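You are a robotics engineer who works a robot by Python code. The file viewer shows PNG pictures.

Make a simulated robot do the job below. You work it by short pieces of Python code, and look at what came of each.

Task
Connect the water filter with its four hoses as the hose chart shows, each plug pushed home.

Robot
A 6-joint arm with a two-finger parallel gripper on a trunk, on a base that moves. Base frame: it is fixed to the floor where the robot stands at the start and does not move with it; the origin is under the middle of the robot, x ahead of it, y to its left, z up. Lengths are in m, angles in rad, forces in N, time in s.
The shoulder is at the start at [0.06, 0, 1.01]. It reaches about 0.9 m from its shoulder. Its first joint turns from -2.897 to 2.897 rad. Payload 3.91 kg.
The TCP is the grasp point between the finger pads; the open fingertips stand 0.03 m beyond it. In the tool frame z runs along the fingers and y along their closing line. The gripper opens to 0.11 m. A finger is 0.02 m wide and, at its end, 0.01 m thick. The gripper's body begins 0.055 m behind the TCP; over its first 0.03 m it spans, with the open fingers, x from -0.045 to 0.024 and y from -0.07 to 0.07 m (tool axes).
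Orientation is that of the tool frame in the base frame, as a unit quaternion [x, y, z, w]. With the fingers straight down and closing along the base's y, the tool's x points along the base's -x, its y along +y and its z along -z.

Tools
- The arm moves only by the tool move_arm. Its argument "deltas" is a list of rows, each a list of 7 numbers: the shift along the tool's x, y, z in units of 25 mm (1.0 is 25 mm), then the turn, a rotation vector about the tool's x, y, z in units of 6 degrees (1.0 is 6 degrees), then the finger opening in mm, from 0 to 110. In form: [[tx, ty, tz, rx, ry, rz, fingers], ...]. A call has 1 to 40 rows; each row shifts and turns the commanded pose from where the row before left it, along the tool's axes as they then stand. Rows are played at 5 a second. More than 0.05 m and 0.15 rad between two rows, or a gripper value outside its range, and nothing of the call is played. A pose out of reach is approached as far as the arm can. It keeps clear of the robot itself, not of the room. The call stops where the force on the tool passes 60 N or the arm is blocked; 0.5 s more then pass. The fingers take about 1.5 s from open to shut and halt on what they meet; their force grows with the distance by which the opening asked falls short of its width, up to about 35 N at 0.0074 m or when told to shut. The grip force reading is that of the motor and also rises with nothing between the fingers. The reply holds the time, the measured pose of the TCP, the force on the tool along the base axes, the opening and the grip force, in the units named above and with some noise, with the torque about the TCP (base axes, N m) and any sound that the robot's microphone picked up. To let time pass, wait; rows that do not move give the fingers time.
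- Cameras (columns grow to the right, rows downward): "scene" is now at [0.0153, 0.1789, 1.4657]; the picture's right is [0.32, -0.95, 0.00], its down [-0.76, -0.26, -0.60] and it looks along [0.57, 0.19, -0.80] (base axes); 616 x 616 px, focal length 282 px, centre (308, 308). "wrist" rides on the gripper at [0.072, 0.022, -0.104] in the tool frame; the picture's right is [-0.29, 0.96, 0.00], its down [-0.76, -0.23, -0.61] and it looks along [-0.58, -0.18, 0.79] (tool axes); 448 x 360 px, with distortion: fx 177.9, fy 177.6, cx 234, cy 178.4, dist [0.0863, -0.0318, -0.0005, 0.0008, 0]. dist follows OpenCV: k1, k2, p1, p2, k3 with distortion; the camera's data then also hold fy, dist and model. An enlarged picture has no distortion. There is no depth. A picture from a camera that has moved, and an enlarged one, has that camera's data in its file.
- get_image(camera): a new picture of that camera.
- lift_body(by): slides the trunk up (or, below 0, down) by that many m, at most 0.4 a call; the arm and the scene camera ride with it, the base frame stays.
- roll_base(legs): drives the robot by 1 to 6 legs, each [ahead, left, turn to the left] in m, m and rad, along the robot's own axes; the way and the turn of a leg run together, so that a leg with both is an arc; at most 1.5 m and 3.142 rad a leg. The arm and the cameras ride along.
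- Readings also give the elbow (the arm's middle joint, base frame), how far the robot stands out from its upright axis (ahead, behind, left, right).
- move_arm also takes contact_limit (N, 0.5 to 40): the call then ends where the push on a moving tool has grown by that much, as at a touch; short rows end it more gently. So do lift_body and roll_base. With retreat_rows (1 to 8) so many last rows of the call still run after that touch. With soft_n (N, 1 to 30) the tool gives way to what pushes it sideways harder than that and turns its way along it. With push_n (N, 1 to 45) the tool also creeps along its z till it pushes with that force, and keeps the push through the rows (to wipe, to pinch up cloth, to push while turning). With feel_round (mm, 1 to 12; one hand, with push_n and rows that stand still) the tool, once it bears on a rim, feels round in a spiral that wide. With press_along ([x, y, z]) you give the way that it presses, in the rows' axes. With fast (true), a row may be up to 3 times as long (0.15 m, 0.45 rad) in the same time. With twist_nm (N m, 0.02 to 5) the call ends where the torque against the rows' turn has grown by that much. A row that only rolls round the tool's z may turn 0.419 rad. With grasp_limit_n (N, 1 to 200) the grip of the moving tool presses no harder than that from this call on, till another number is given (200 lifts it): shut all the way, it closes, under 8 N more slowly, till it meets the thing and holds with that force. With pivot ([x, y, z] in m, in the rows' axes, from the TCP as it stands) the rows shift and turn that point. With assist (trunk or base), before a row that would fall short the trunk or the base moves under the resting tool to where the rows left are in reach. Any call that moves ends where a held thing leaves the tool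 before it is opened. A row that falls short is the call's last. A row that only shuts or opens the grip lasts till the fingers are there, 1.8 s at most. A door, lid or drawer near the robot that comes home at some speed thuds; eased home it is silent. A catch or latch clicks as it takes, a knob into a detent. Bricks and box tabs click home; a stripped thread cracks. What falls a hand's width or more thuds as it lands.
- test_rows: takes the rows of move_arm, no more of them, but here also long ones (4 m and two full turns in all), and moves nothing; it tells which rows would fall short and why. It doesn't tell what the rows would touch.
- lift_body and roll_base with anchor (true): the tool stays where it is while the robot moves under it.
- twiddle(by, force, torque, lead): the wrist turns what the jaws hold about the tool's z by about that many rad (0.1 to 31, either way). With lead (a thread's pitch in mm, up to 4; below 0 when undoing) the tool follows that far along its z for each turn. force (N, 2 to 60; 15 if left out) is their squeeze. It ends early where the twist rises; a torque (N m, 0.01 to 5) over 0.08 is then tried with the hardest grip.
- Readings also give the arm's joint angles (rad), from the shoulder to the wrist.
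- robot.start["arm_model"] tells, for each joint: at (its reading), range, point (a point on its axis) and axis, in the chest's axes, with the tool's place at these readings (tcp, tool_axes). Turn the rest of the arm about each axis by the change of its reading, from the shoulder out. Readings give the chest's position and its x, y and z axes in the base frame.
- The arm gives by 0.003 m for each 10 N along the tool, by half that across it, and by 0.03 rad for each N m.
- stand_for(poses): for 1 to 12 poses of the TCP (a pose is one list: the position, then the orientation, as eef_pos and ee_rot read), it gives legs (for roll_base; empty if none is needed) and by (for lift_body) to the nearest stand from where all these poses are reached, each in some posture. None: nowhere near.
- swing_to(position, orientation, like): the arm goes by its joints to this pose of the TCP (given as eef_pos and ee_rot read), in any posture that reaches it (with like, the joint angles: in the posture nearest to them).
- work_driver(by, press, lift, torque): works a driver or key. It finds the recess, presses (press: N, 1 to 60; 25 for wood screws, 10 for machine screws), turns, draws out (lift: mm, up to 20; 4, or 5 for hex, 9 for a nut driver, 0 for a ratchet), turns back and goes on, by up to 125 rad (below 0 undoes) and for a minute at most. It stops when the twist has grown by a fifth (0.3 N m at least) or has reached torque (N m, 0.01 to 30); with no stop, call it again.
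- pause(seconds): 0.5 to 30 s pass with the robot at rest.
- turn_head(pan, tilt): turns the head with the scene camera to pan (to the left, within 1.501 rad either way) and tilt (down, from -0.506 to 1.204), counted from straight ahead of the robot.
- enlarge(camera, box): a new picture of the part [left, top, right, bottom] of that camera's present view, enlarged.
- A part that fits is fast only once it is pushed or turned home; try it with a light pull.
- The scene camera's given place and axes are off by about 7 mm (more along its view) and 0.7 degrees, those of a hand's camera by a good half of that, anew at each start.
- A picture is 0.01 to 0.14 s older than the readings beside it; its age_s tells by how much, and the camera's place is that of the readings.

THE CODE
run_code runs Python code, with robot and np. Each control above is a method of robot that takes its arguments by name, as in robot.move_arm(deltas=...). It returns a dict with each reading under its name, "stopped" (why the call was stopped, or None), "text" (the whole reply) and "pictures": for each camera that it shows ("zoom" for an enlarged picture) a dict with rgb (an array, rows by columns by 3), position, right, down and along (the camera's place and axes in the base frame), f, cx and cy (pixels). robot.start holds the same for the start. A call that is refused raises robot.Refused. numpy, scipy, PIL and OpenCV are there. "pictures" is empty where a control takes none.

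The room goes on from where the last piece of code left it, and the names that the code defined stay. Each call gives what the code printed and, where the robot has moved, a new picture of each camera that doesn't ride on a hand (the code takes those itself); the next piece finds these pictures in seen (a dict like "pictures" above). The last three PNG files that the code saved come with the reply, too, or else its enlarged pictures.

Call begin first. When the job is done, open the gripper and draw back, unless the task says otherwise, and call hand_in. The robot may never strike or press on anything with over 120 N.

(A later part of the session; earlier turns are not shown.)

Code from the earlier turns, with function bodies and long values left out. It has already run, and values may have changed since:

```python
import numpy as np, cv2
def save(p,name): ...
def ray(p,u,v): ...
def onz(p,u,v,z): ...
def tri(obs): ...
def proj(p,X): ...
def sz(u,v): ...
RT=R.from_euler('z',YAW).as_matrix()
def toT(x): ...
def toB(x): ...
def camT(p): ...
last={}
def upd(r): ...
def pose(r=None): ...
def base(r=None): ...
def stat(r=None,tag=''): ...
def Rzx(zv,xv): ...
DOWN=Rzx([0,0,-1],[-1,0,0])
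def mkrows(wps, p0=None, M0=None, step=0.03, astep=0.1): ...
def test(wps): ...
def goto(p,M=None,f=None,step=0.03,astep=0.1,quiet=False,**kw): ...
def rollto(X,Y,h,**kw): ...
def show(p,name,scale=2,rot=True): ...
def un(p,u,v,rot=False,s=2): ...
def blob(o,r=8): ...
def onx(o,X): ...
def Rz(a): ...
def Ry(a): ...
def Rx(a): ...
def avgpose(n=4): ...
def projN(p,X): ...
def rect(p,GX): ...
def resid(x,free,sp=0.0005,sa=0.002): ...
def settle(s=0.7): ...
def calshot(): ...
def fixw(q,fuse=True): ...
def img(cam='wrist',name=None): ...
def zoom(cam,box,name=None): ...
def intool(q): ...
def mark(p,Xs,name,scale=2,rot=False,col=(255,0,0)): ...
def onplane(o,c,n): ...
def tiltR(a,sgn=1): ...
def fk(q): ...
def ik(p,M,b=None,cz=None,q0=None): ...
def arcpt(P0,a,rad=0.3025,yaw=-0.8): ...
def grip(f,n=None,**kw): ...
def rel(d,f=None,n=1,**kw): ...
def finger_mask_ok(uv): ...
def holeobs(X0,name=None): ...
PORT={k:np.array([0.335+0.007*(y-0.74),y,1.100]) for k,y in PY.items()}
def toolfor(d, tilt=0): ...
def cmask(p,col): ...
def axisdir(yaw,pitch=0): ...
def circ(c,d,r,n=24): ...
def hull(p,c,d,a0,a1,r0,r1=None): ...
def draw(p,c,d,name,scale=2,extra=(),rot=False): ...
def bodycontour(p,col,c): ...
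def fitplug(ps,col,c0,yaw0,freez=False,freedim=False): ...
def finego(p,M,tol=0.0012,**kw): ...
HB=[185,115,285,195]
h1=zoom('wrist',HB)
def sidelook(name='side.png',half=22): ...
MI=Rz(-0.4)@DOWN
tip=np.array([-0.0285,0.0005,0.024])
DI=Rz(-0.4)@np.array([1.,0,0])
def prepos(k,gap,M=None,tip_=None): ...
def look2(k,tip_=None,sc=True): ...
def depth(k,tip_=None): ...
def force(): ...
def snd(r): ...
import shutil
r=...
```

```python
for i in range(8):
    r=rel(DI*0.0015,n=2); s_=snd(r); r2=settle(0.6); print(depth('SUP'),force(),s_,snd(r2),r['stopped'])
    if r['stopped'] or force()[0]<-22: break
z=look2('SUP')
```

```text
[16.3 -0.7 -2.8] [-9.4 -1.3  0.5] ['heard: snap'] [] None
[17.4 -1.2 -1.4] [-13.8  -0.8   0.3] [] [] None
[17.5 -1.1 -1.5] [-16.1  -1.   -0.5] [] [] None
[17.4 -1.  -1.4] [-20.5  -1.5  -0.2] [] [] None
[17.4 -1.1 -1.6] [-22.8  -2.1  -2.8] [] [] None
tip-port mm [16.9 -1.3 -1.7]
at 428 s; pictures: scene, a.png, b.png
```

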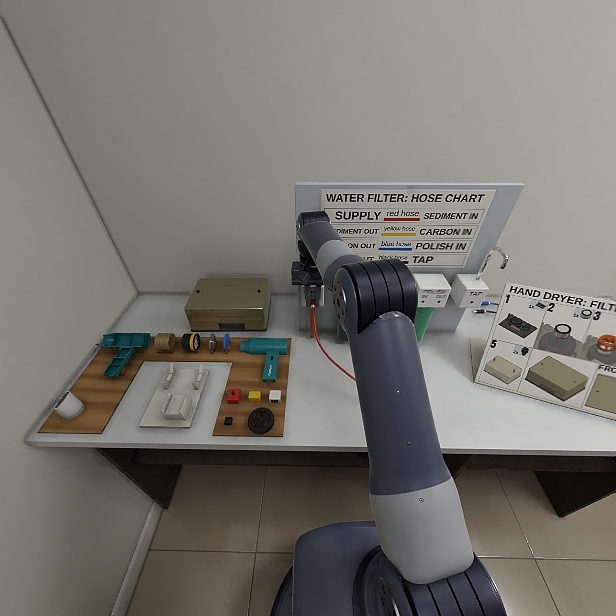

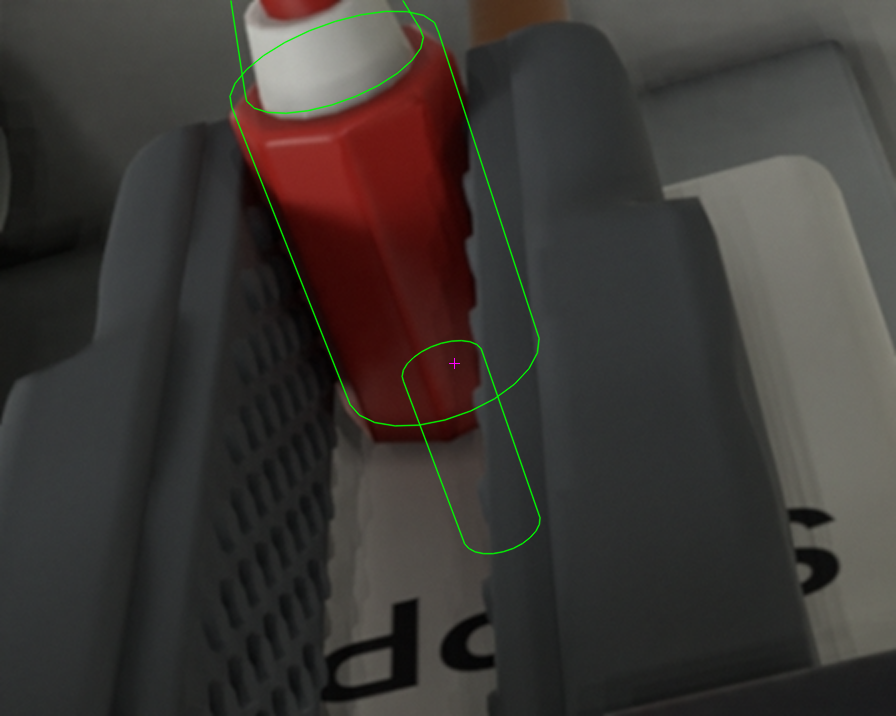

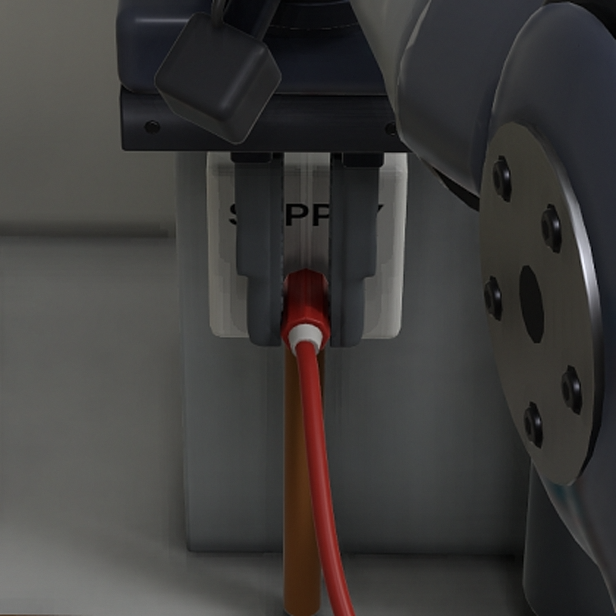

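```python
def pulltest(k,F=4,tip_=None):
    f=force()[0]
    if f<-6: rel(DI*(f+3)/2.6/1000,n=3); settle(0.5); print('relax',depth(k,tip_),force())
    for i in range(8):
        if force()[0]>F: break
        rel(-DI*0.0012,n=1); settle(0.5); print('pull',depth(k,tip_),force())
    f=force()[0]; rel(DI*f/2.6/1000,n=1); settle(0.5); print('rest',depth(k,tip_),force())
pulltest('SUP')
grip(32,4); rel([-0.003,0,0.05],n=5); settle()
z=zoom('wrist',[190,90,290,170]); show(z,'a.png')
goto([0.15,0.93,1.2],DOWN,f=40); settle()
w=img('wrist'); show(w,'w.png',rot=False)
```

```text
relax [17.5 -1.2 -1.4] [-2.5 -1.5 -0.9]
pull [17.4 -1.1 -1.4] [-1.2 -3.  -0.9]
pull [17.4 -1.  -1.4] [ 2.7 -2.1 -0.8]
pull [17.4 -1.  -1.4] [ 6.5 -2.5 -3.6]
rest [17.4 -1.  -1.4] [ 0.5 -0.4 -2.3]
 p [0.1503 0.9298 1.2013] z [ 0.001 -0.002 -1.   ] x [-1.     0.    -0.001] F [0.  0.6 0.2] w 0.0405 gf 0.0 q [ 0.29  0.37  0.    1.36 -0.    1.41 -0.28] stop None
at 440 s; pictures: scene, a.png, w.png
```

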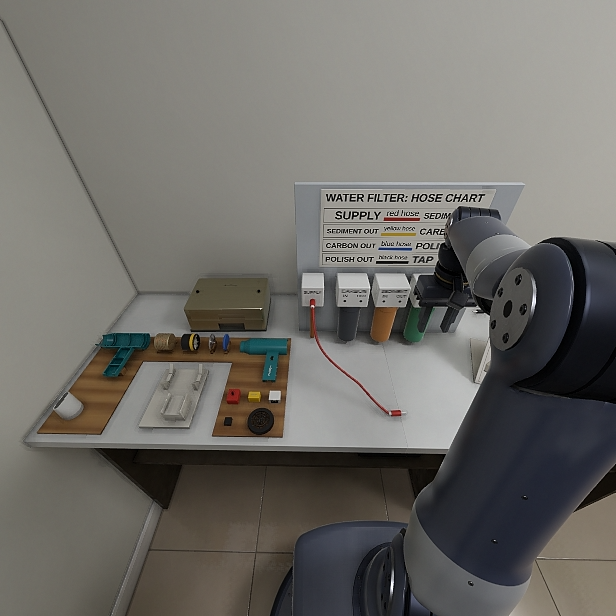

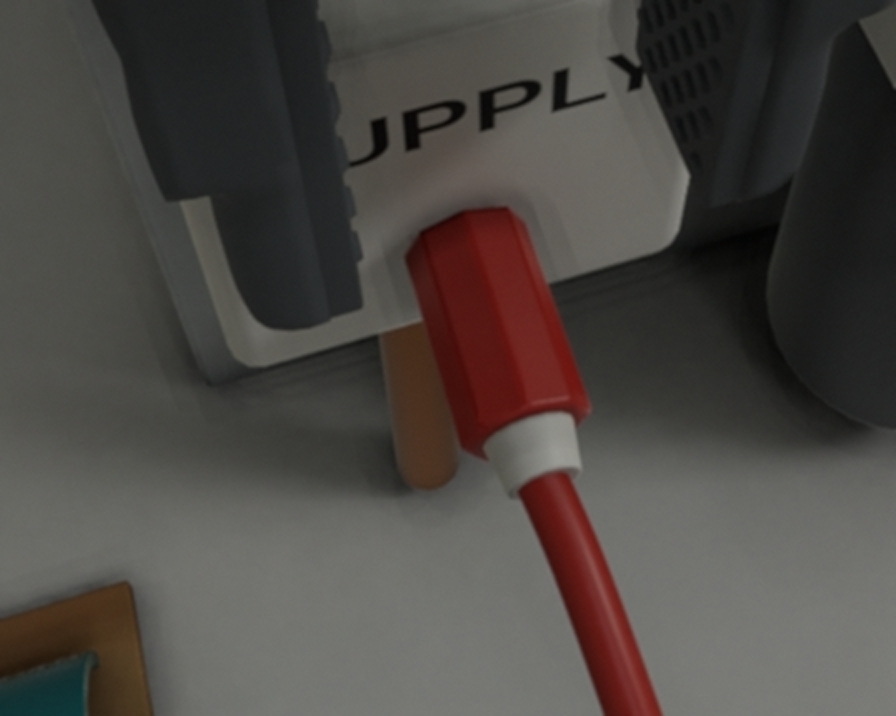

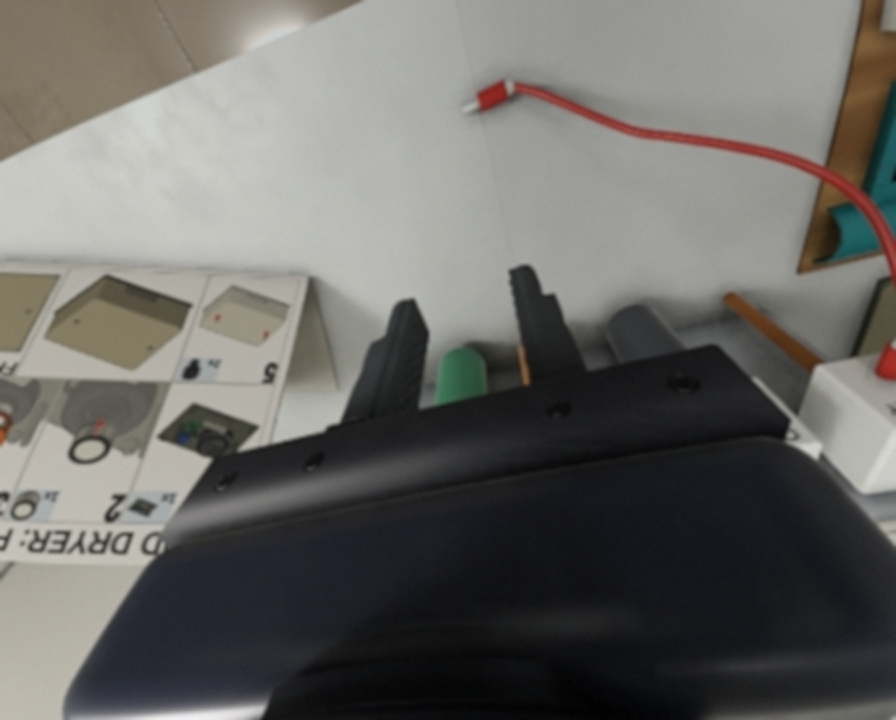

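```python
a=onz(*un(w,512,88),0.9075); b_=onz(*un(w,466,108),0.9075); c0=onz(*un(w,493,96),0.9075); d0=(b_-a)/np.linalg.norm(b_-a); print(c0,d0)
def hoverfit(col,c0,d0,tilt=0,h=0.045):
    M=toolfor(d0,tilt)
    goto(np.r_[c0[:2],0.9075]-M[:,2]*(0.024+h)-0.012*d0,M,f=44,quiet=True); settle()
    w=img('wrist'); uv=proj(w,c0); z1=zoom('wrist',[uv[0]-50,uv[1]-40,uv[0]+50,uv[1]+40])
    goto(np.r_[c0[:2],0.9075]-M[:,2]*(0.024+h)+0.04*d0,M,quiet=True); settle()
    w=img('wrist'); uv=proj(w,c0); z2=zoom('wrist',[uv[0]-50,uv[1]-40,uv[0]+50,uv[1]+40])
    c,d,x=fitplug([z1,z2],col,np.r_[c0[:2],0.9075],np.arctan2(d0[1],d0[0]),True,False)
    draw(z1,c,d,'a.png');draw(z2,c,d,'b.png'); stat()
    return c,d
goto([c0[0],c0[1],1.1],toolfor(d0),f=44)
c,d=hoverfit('red',c0,d0)
```

```text
[0.0986 0.9705 0.9075] [ 0.02   -0.9998  0.    ]
 p [0.1002 0.9702 1.099 ] z [ 0.  0. -1.] x [-0.018  1.     0.   ] F [0.2 0.6 0.5] w 0.0442 gf 0.1 q [0.23 0.34 0.   1.74 0.   1.06 1.34] stop None
fit [ 0.0985  0.969   0.9053 -1.5188 -0.045   0.0255  0.0076] yaw -87.0 rms px 0.83
 p [0.1002 0.9293 0.9751] z [ 0.001  0.002 -1.   ] x [-0.021  1.     0.002] F [-0.4  0.9  0.8] w 0.0442 gf 0.1 q [0.33 0.61 0.   1.81 0.   0.72 1.23] stop None
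at 448 s; pictures: scene, a.png, b.png
```

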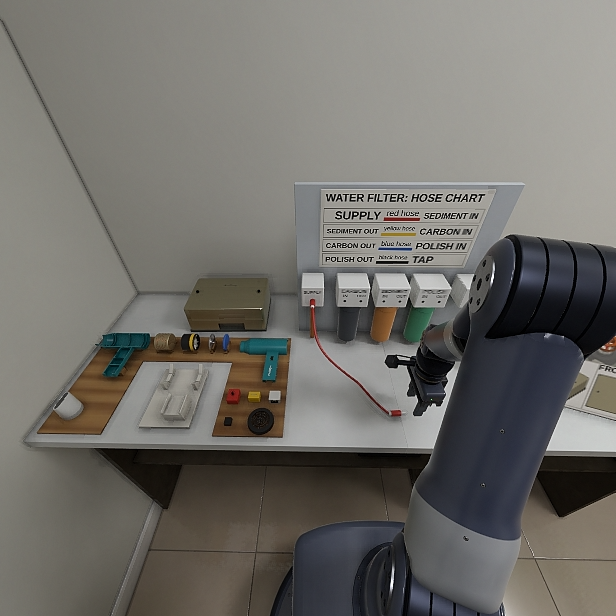

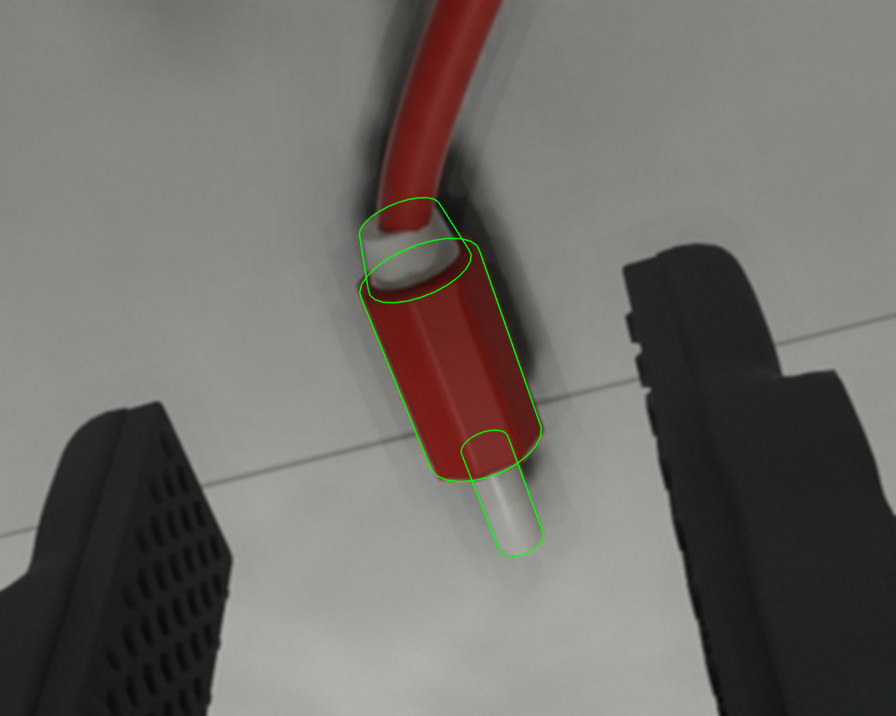

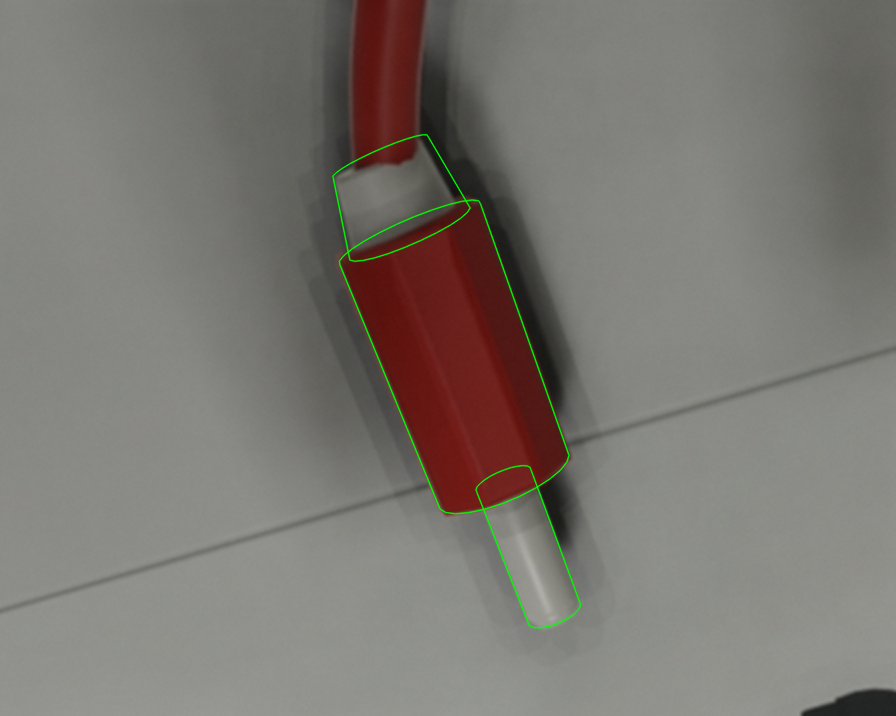

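```python
def pick(c,d,back=0.003,tilt=0,f=34):
    d=np.r_[d[:2],0];d/=np.linalg.norm(d); M=toolfor(d,tilt)
    cg=np.r_[c[:2],0.9075]-back*d
    a=np.radians(tilt); e=(0.0075-0.0105*abs(np.sin(a)))/np.cos(a)   # tip's reach past the plug's axis
    P=cg-M[:,2]*(0.03-e)
    finego(P+[0,0,0.02],M,f=f,step=0.015)
    r=goto(P-[0,0,0.005],M,step=0.002,contact_limit=3,quiet=True); settle(0.5)
    if not r['stopped']: print('no touch')
    grip(0,6); settle(); stat()
    p,M=pose(); ct=M.T@(np.r_[c[:2],0.9075]-p); print('plug in tool',ct)
    return ct
ct=pick(c,d)
rel([0,0,0.04],n=4); settle()
h2=zoom('wrist',HB); draw(intool(h2),np.array([ct[0],0.0008,0.0235]),np.array([-1.,0,0]),'a.png')
draw(intool(h1),np.array([0,0.0008,0.0235]),np.array([-1.,0,0]),'b.png')
goto([0.17,0.98,1.06],Rz(-50)@DOWN,step=0.01,astep=0.05)
goto([0.27,0.989,1.123],MI,step=0.01,astep=0.05); settle()
```

```text
p [0.0978 0.9725 0.93  ] z [-0.001 -0.002 -1.   ] x [-0.051  0.999 -0.002] F [ 0.2 -0.8  1. ] w 0.0346 gf 0.4 q [ 0.22  0.71  0.    1.86 -0.    0.56  1.31] stop stopped in row 13: the force on the tool changed by as much as was asked; the commanded pose now lies on the row's line, as far along as the tool got
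 p [0.0972 0.9714 0.9282] z [ 0.001  0.002 -1.   ] x [-0.058  0.998  0.002] F [ 0.9 -0.5  1.5] w 0.0145 gf 32.4 q [0.22 0.71 0.   1.86 0.   0.56 1.3 ] stop None
plug in tool [-0.0026  0.0011  0.0207]
 p [0.1704 0.9792 1.0614] z [-0.002  0.    -1.   ] x [-0.638  0.77   0.002] F [-0.1  0.3 -0.8] w 0.0145 gf 32.5 q [0.17 0.56 0.   1.56 0.   1.03 0.71] stop None
 p [0.2683 0.9908 1.1227] z [ 0.001 -0.004 -1.   ] x [-1.     0.009 -0.001] F [0.5 0.1 0.9] w 0.0145 gf 33.0 q [ 0.12  0.71  0.    1.09 -0.    1.33 -0.1 ] stop None
at 466 s; pictures: scene, a.png, b.png
```

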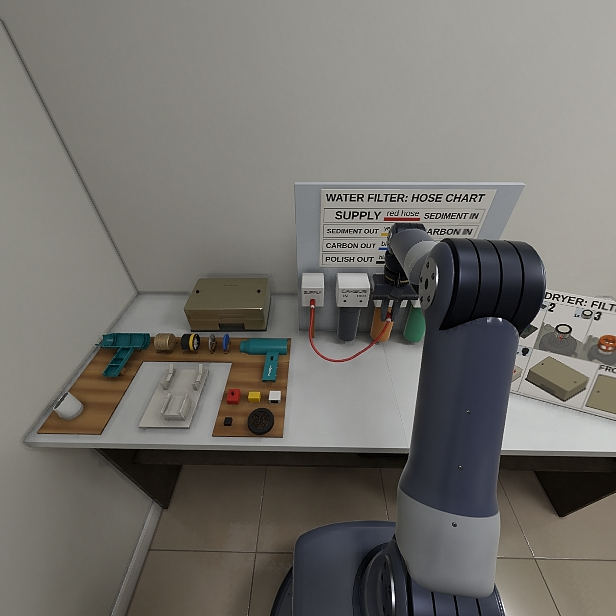

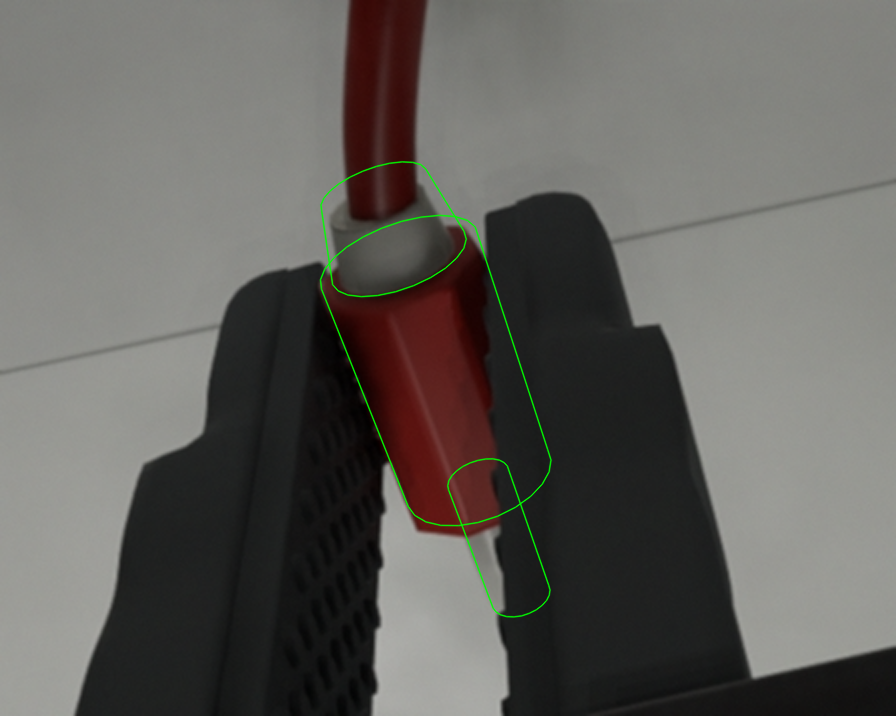

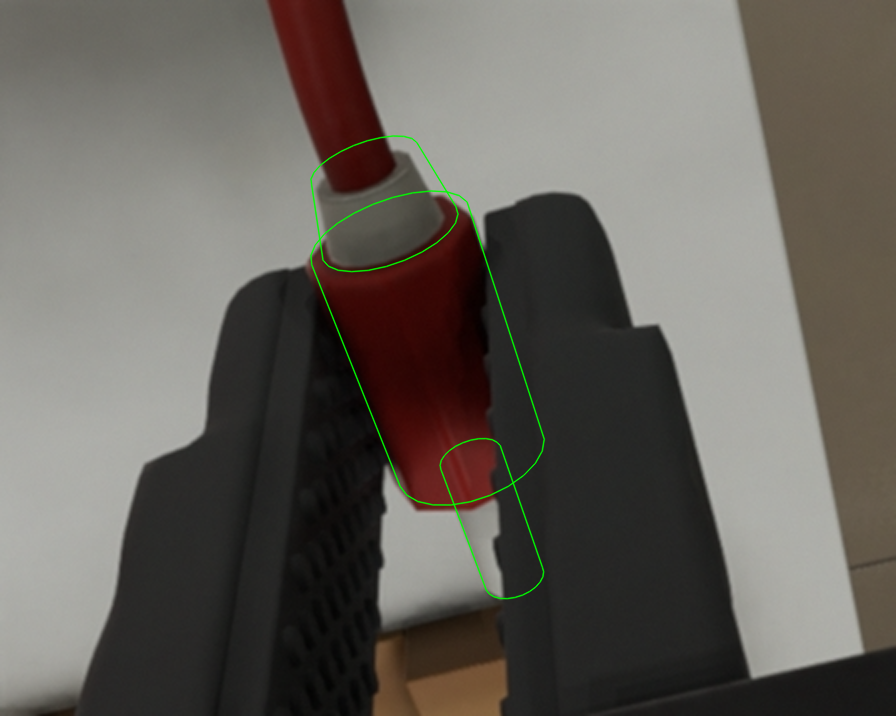

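```python
tip=np.array([-0.0301,0.0012,0.0225])
finego(prepos('SIN',0.003),MI,step=0.004,contact_limit=3); settle(); stat(); print(depth('SIN'))
z=look2('SIN')
```

```text
p [0.3038 0.9875 1.1229] z [ 0.001 -0.004 -1.   ] x [-1.     0.002 -0.001] F [-0.2  0.4 -0.1] w 0.0145 gf 32.8 q [ 0.12  0.81  0.    0.93 -0.    1.4  -0.1 ] stop None
[-2.8 -0.4  0.4]
tip-port mm [-3.   0.4  0.7]
at 469 s; pictures: scene, a.png, b.png
```

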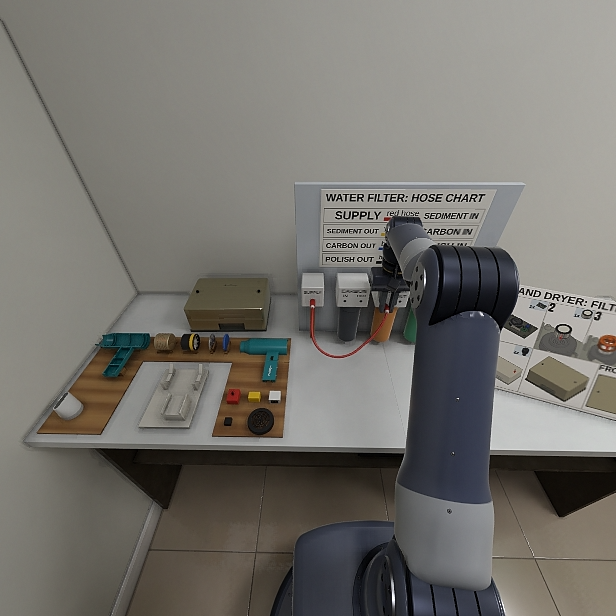

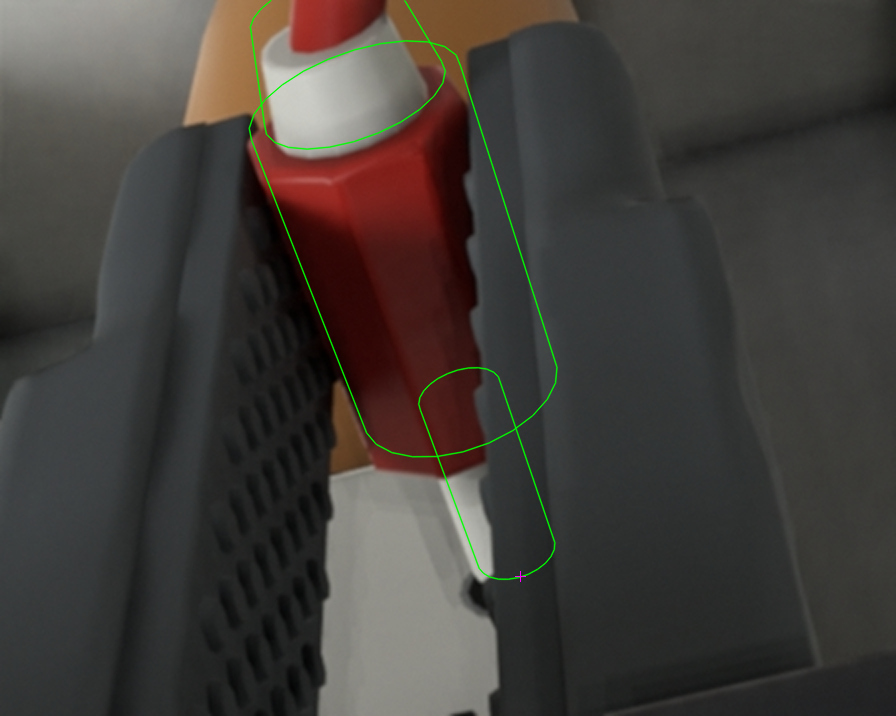

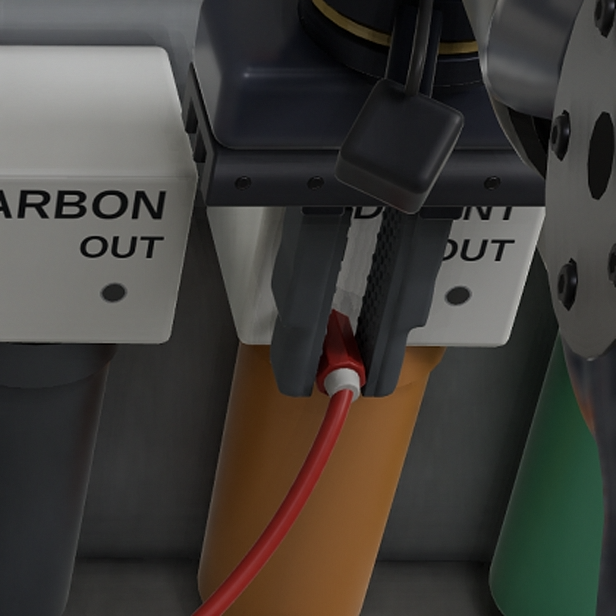

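```python
def probe(k,dist=0.011,dy=0,dz=0):
    r=rel(DI*dist+np.array([0,dy,dz]),n=int(round(dist/0.001)),contact_limit=4); settle(0.5); print('probe',r['stopped'] is not None,depth(k),force(),snd(r))
    return depth(k)[0]
dd=probe('SIN',dz=-0.0003)
z=look2('SIN',sc=False)
```

```text
probe True [ 2.2 -1.1 -0.8] [-0.1 -0.9 -3.3] []
tip-port mm [ 2.8 -0.1 -0.6]
at 472 s; pictures: scene, a.png
```

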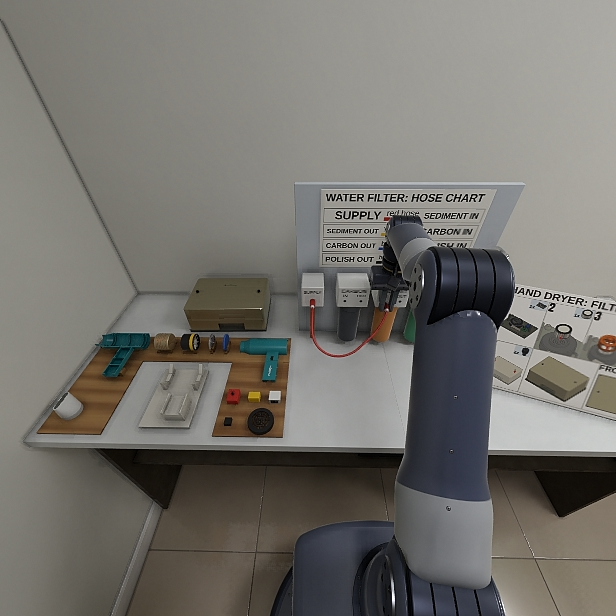

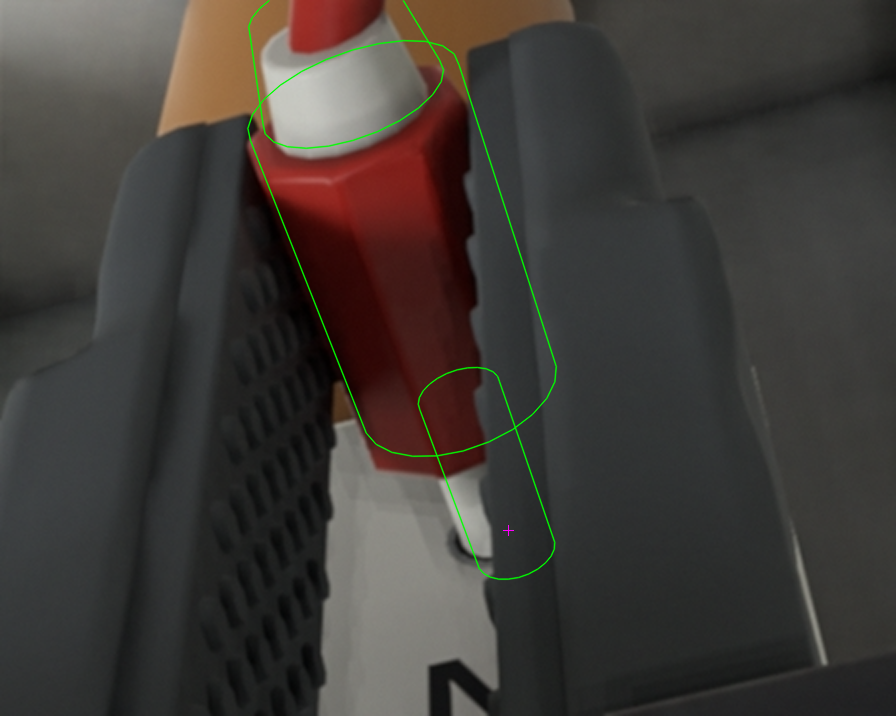

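```python
def pushhome(k,Fmax=20,nmax=26):
    snap=False
    for i in range(nmax):
        F=force(); lat=np.array([0,F[1],F[2]+0.3]); lat=np.where(np.abs(lat)>1.2,lat,0)*0.00015
        r=rel(DI*0.0016+np.clip(lat,-0.0006,0.0006),n=1); s_=snd(r); s_+=snd(settle(0.5)); snap|=bool(s_)
        print(depth(k),force(),s_,r['stopped'] or '')
        if r['stopped'] or force()[0]<-Fmax: break
        if depth(k)[0]<4 and force()[0]<-9: print('not entering'); break
    return snap
ok=pushhome('SIN'); print(ok)
z=look2('SIN')
```

```text
[ 2.5 -1.1 -0.8] [-2.2  0.  -1.8] [] 
[ 4.  -1.3 -0.7] [-3.7  1.6 -1.7] [] 
[ 4.5 -0.3 -1. ] [-3.  -0.4 -0.9] [] 
[ 8.3 -0.6 -1.4] [-3.9  1.  -0.8] [] 
[ 8.8 -0.5 -1.4] [-6.3 -0.7 -0.8] [] 
[ 9.1 -0.2 -0.5] [-8. -1.  1.] [] 
[ 9.8 -0.2 -0.6] [-9.1 -1.6  1.7] [] 
[10.4 -0.3 -0.6] [-11.7   1.3  -1.4] [] 
[13.5 -0.5 -0.2] [-9.7 -0.4 -2.1] [] 
[14.4 -0.7 -1.7] [-10.8  -1.1  -0.6] ['heard: snap'] 
[14.6 -0.7 -1.7] [-12.6   0.1  -0.5] [] 
[14.6 -0.6 -1.8] [-15.6   0.1  -0.9] [] 
[14.6 -0.7 -1.8] [-20.9  -0.   -0.9] [] 
True
tip-port mm [15.  -0.6 -1. ]
at 484 s; pictures: scene, a.png, b.png
```

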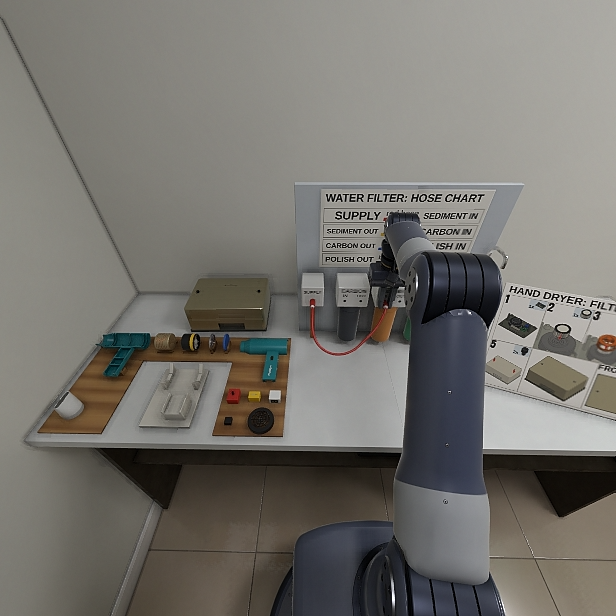

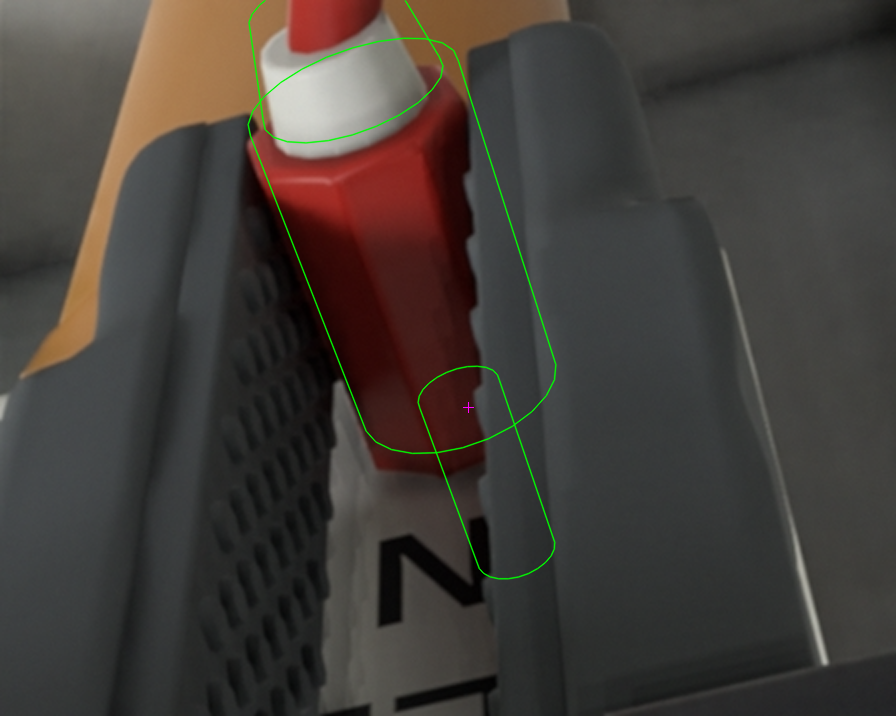

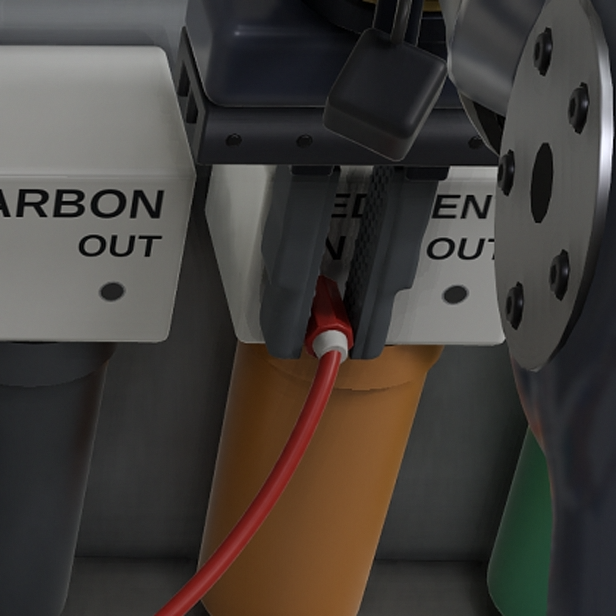

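```python
pulltest('SIN')
grip(30,4); rel([-0.003,0,0.05],n=5); settle()
z=zoom('wrist',[190,90,290,170]); show(z,'a.png')
goto([0.10,0.85,1.27],DOWN,f=40); settle()
zs=zoom('scene',[285,235,425,375],'b.png')
```

```text
relax [14.6 -0.6 -1.7] [-6.  -1.6 -1.3]
pull [14.6 -0.6 -1.7] [-3.9 -1.1 -1.5]
pull [14.6 -0.6 -1.7] [ 2.4 -1.2 -1.3]
pull [14.6 -0.7 -1.6] [ 6.7 -1.3 -0.9]
rest [14.5 -0.6 -1.7] [-0.  -0.9  0. ]
 p [0.0998 0.8484 1.2695] z [ 0.005 -0.003 -1.   ] x [-1.    -0.006 -0.005] F [-0.4 -1.4 -0.4] w 0.0401 gf 0.1 q [ 0.51  0.3   0.    1.25 -0.    1.59 -0.51] stop None
at 497 s; pictures: scene, a.png, b.png
```

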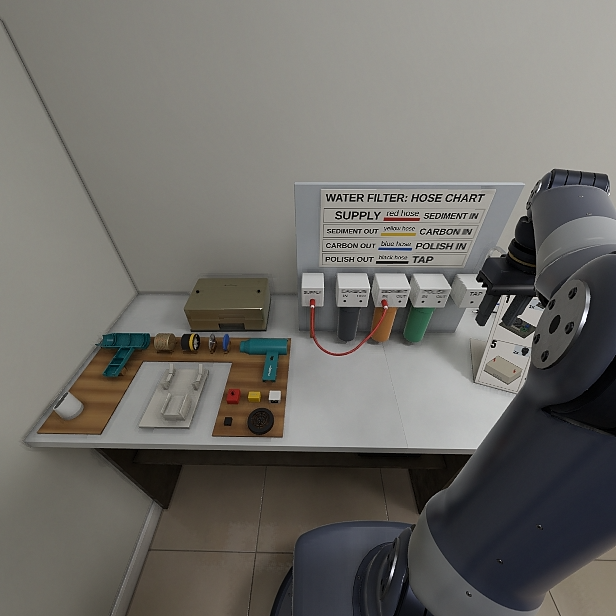

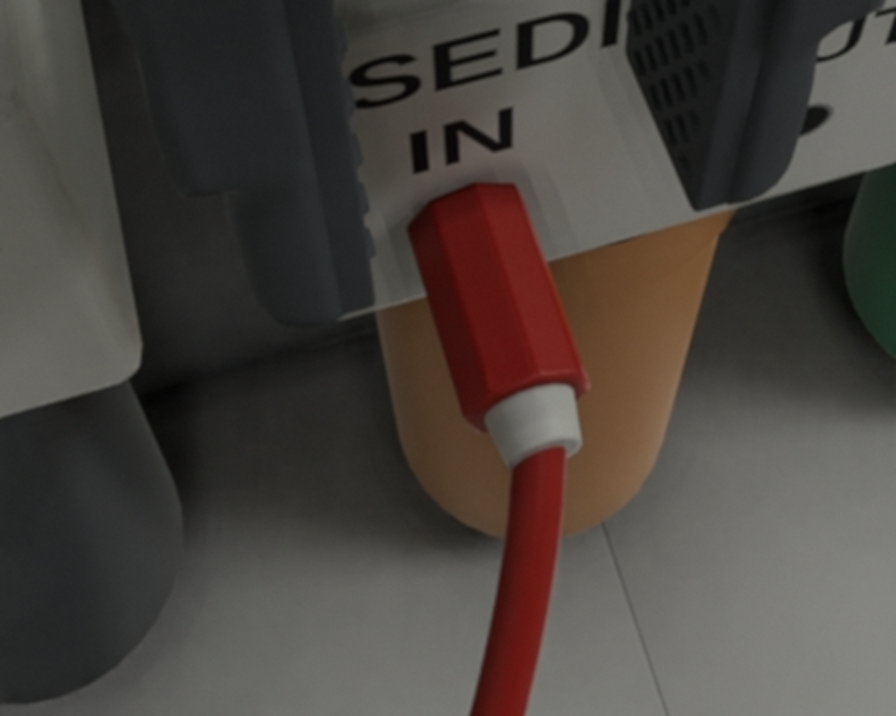

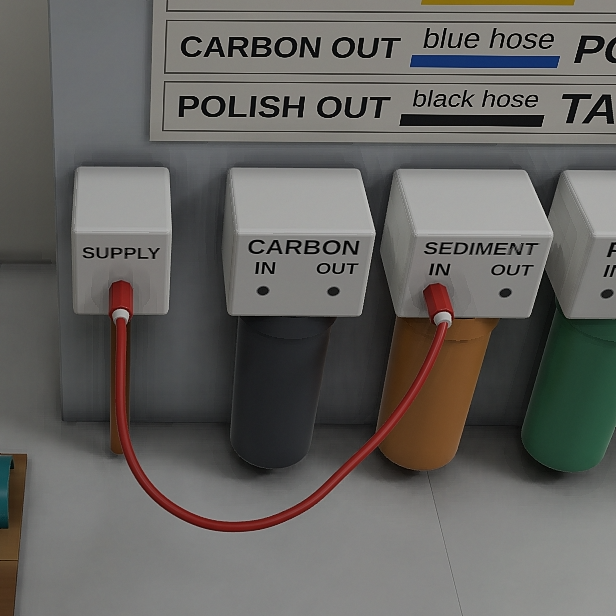

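```python
for q4 in (0.04,0.1,0.2,0.3,0.4):
    q=np.array([0,1.4,0,q4,0,0,0]); P=fk(q)[2]; print(q4,np.linalg.norm(P[5]-P[1]).round(4))
tgt=np.array([0.584,0.622,0.905])
for b in ([0.33,-0.28],[0.30,-0.29]):
  hd=np.arctan2(tgt[1]-b[1],tgt[0]-b[0])
  for pitch in (30,35,40):
    for dy in (8,):
      a=np.radians(pitch); h_=hd+np.radians(dy); zv=np.array([np.cos(h_)*np.cos(a),np.sin(h_)*np.cos(a),-np.sin(a)])
      M=Rzx(zv,[0,0,1]); P=tgt-0.028*zv
      print(b,pitch,dy,[ik(P,M,b=np.r_[b,hd],cz=1.06,q0=[0,1.4,0,0.2,-0.3*s,0.5,2.7*s])[:2] for s in (1,-1)])
goto([0.03,1.0,1.27],DOWN,f=60)
upd(robot.roll_base(legs=[[-0.2,0,0]]))
rollto(-0.53,1.05,-1.57)
rollto(-0.50,-0.42,0.0)
rollto(0.15,-0.40,1.25)
```

```text
0.04 0.6987
0.1 0.6962
0.2 0.6905
0.3 0.6832
0.4 0.6742
[0.33, -0.28] 30 8 [(array([0.04, 1.46, 0.  , 0.35, 0.5 , 0.33, 2.58]), 0.0), (array([-0.01,  1.43,  0.  ,  0.44, -0.18,  0.2 , -3.  ]), 0.1561)]
[0.33, -0.28] 35 8 [(array([0.04, 1.5 , 0.  , 0.22, 0.31, 0.49, 2.76]), 0.0), (array([-0.02,  1.44,  0.  ,  0.36, -0.17,  0.35, -3.  ]), 0.1742)]
[0.33, -0.28] 40 8 [(array([0.03, 1.56, 0.  , 0.03, 0.21, 0.68, 2.87]), 0.0093), (array([-0.03,  1.47,  0.  ,  0.25, -0.16,  0.5 , -3.  ]), 0.194)]
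[0.3, -0.29] 30 8 [(array([0.04, 1.59, 0.  , 0.07, 0.35, 0.46, 2.73]), 0.0), (array([-0.02,  1.51,  0.  ,  0.27, -0.17,  0.28, -3.  ]), 0.1703)]
[0.3, -0.29] 35 8 [(array([0.04, 1.59, 0.  , 0.03, 0.26, 0.56, 2.82]), 0.0367), (array([-0.02,  1.53,  0.  ,  0.17, -0.16,  0.44, -3.  ]), 0.1903)]
[0.3, -0.29] 40 8 [(array([0.03, 1.57, 0.  , 0.03, 0.21, 0.64, 2.87]), 0.0855), (array([-0.03,  1.57,  0.  ,  0.06, -0.15,  0.59, -3.  ]), 0.2142)]
 p [0.0284 1.0009 1.2697] z [ 0.004 -0.001 -1.   ] x [-1.    -0.006 -0.004] F [-1.   0.1 -0.2] w 0.0601 gf 0.0 q [ 0.18 -0.03  0.    1.59  0.    1.57 -0.17] stop None
base [-0.5334  1.0479 -1.5614] None
base [-0.4802 -0.4289  0.0356] None
base [ 0.1636 -0.4065  1.2316] None
at 522 s; pictures: scene
```

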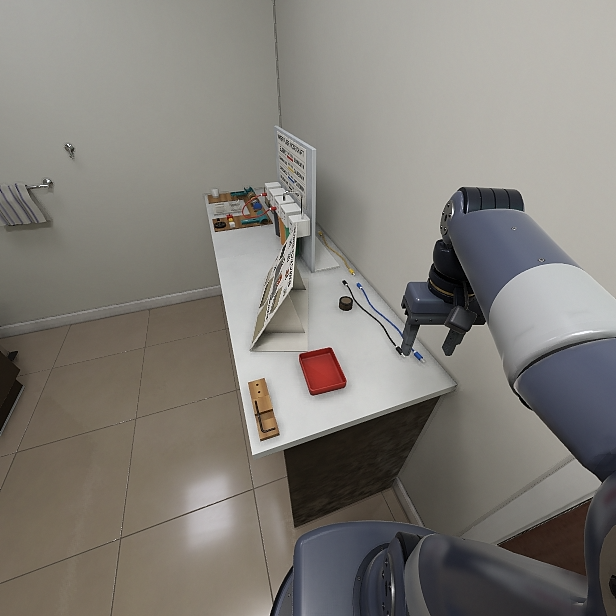

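```python
s3=camT(seen['scene'])
goto([0.46,-0.12,1.10],DOWN,f=110); settle()
wa=img('wrist'); za_=zoom('wrist',[100,0,380,224]); show(za_,'a.png',rot=False)
goto([0.44,0.10,1.08],Rz(20)@DOWN); settle()
wb=img('wrist'); zb_=zoom('wrist',[100,0,380,224]); show(zb_,'b.png',rot=False)
```

```text
p [ 0.4605 -0.1196  1.1   ] z [ 0.002 -0.001 -1.   ] x [-1.    -0.002 -0.002] F [-0.   0.4  0.3] w 0.1095 gf 0.1 q [ 0.54  0.3   0.    1.78 -0.    1.06  0.69] stop None
 p [0.4396 0.1009 1.0818] z [-0.002 -0.001 -1.   ] x [-0.94  -0.34   0.002] F [-0.6  0.4  0.3] w 0.1095 gf 0.1 q [0.18 0.71 0.   1.23 0.   1.21 0.7 ] stop None
at 529 s; pictures: scene, a.png, b.png
```

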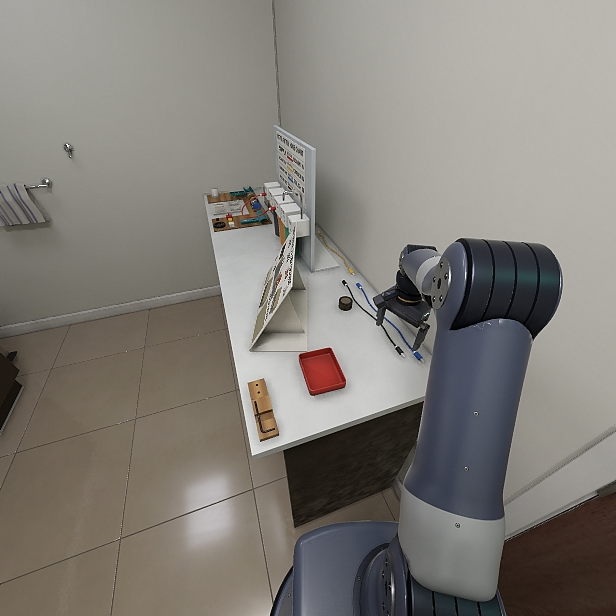

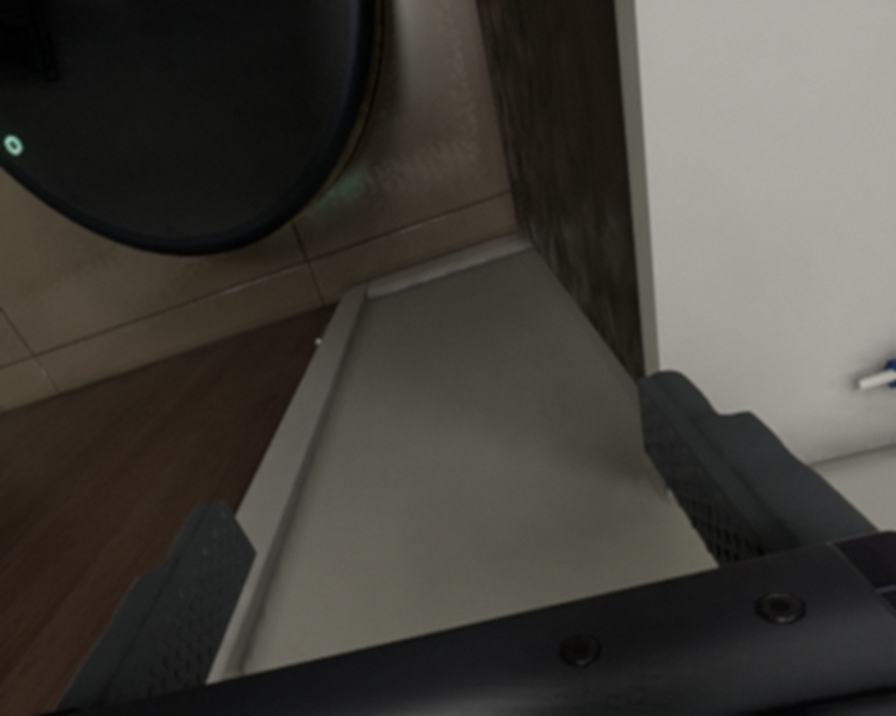

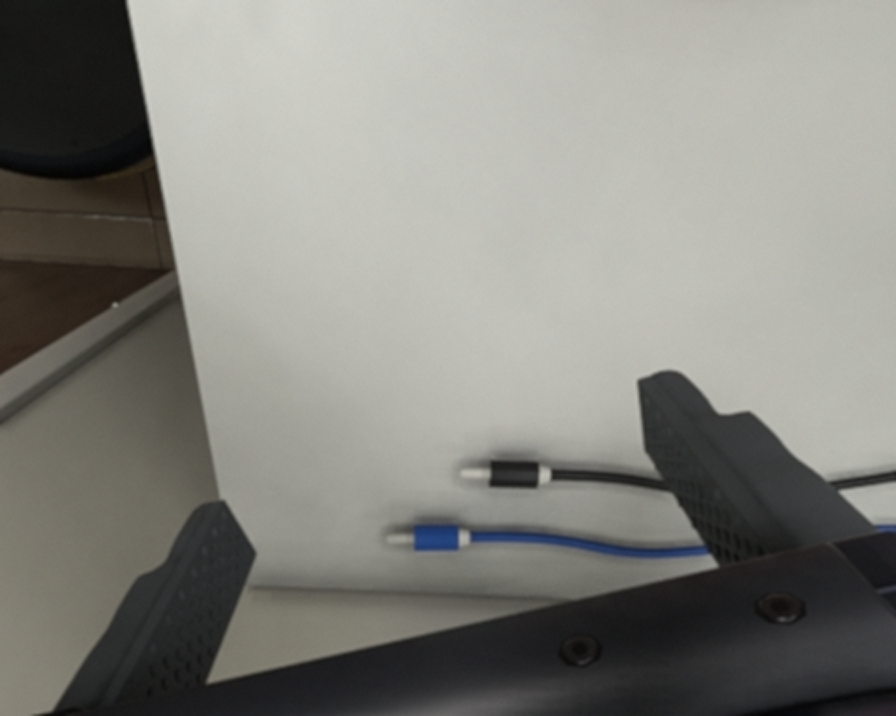

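```python
for nm,uv in dict(panelfoot1=(477,0),panelfoot2=(519,230),skirt1=(370,284),skirt2=(510,232),frame=(350,289),door=(200,350)).items(): print(nm,onz(*un(za_,*uv),0.0))
for nm,uv in dict(edge1=(635,0),edge2=(659,360),back=(850,455)).items(): print(nm,onz(*un(za_,*uv),0.9))
for nm,uv in dict(corner=(250,587),back=(560,599),edge=(128,0)).items(): print(nm,onz(*un(zb_,*uv),0.9))
for nm,uv in dict(blue=(436,538),bluetip=(388,539),black=(514,474),blacktip=(460,473)).items(): print(nm,onz(*un(zb_,*uv),0.9075))
print('door hinge',tri([un(za_,318,342),un(zb_,115,305)]))
print('panel/wall line',onx(un(za_,640,380),0.62),onx(un(za_,640,380),0.64),onx(un(za_,528,246),0.62),onx(un(za_,528,246),0.64))
```

```text
panelfoot1 [0.2801 0.0076 0.    ]
panelfoot2 [0.5931 0.0031 0.    ]
skirt1 [ 0.5969 -0.2837  0.    ]
skirt2 [ 0.5913 -0.013   0.    ]
frame [ 0.5938 -0.3229  0.    ]
door [ 0.6095 -0.6539  0.    ]
edge1 [ 0.3782 -0.0107  0.9   ]
edge2 [ 0.5202 -0.0125  0.9   ]
back [0.6083 0.0877 0.9   ]
corner [ 0.6089 -0.0057  0.9   ]
back [0.6106 0.1939 0.9   ]
edge [ 0.3357 -0.0107  0.9   ]
blue [0.5609 0.1109 0.9075]
bluetip [0.5628 0.0829 0.9075]
black [0.5171 0.1512 0.9075]
blacktip [0.5177 0.1219 0.9075]
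door hinge (array([ 0.5978, -0.3407,  0.2968]), [0.0002, 0.0002])
panel/wall line [0.62   0.0238 0.6966] [0.64   0.0339 0.6524] [0.62   0.0119 0.0155] [ 0.64    0.021  -0.0873]
at 529 s; pictures: none, as the robot has not moved
```

```python
Mv=toolfor([0.25,1],40)
print(ik([0.47,0.36,1.07],Mv))
goto([0.47,0.36,1.07],Mv); settle()
w=img('wrist'); uv=proj(w,[0.585,0.64,0.9075]); y1=zoom('wrist',[uv[0]-45,uv[1]-36,uv[0]+45,uv[1]+36]); show(y1,'a.png',rot=False); show(w,'w.png',rot=False)
goto([0.35,0.1,1.12],Rz(70)@DOWN)
b=base(); hd=np.array([np.cos(b[2]),np.sin(b[2]),0]); lf=np.array([-hd[1],hd[0],0]); B0=np.r_[b[:2],0]
Mc=Rzx([0,0,-1],-lf)
goto(B0+0.36*hd+[0,0,1.03],Rzx([0,0,-1],lf*0.7+hd*0.7)); settle()
ch1=img('wrist'); show(ch1,'b.png',rot=False)
```

```text
(array([ 0.07,  1.11,  0.  ,  0.67,  0.17,  0.67, -0.26]), 0.0, array([ 0.309, -0.063,  1.328]), array([0.438, 0.232, 1.227]))
 p [0.4692 0.3593 1.0713] z [ 0.152  0.63  -0.761] x [-0.183 -0.739 -0.648] F [-0.2 -0.6  0. ] w 0.1095 gf 0.1 q [ 0.08  1.09  0.    0.71  0.19  0.65 -0.28] stop None
 p [0.3506 0.0976 1.1217] z [ 0.    -0.006 -1.   ] x [-0.344 -0.939  0.005] F [-0.1  0.3  1.5] w 0.1095 gf 0.0 q [ 0.02  0.56  0.    1.34 -0.    1.24 -0.01] stop None
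 p [ 0.2839 -0.0648  1.0277] z [ 0.001  0.002 -1.   ] x [-0.434  0.901  0.001] F [-0.2  0.2  0.1] w 0.1095 gf 0.1 q [ 0.    0.32  0.    2.05 -0.    0.77  2.35] stop None
at 542 s; pictures: scene, a.png, w.png, b.png
```

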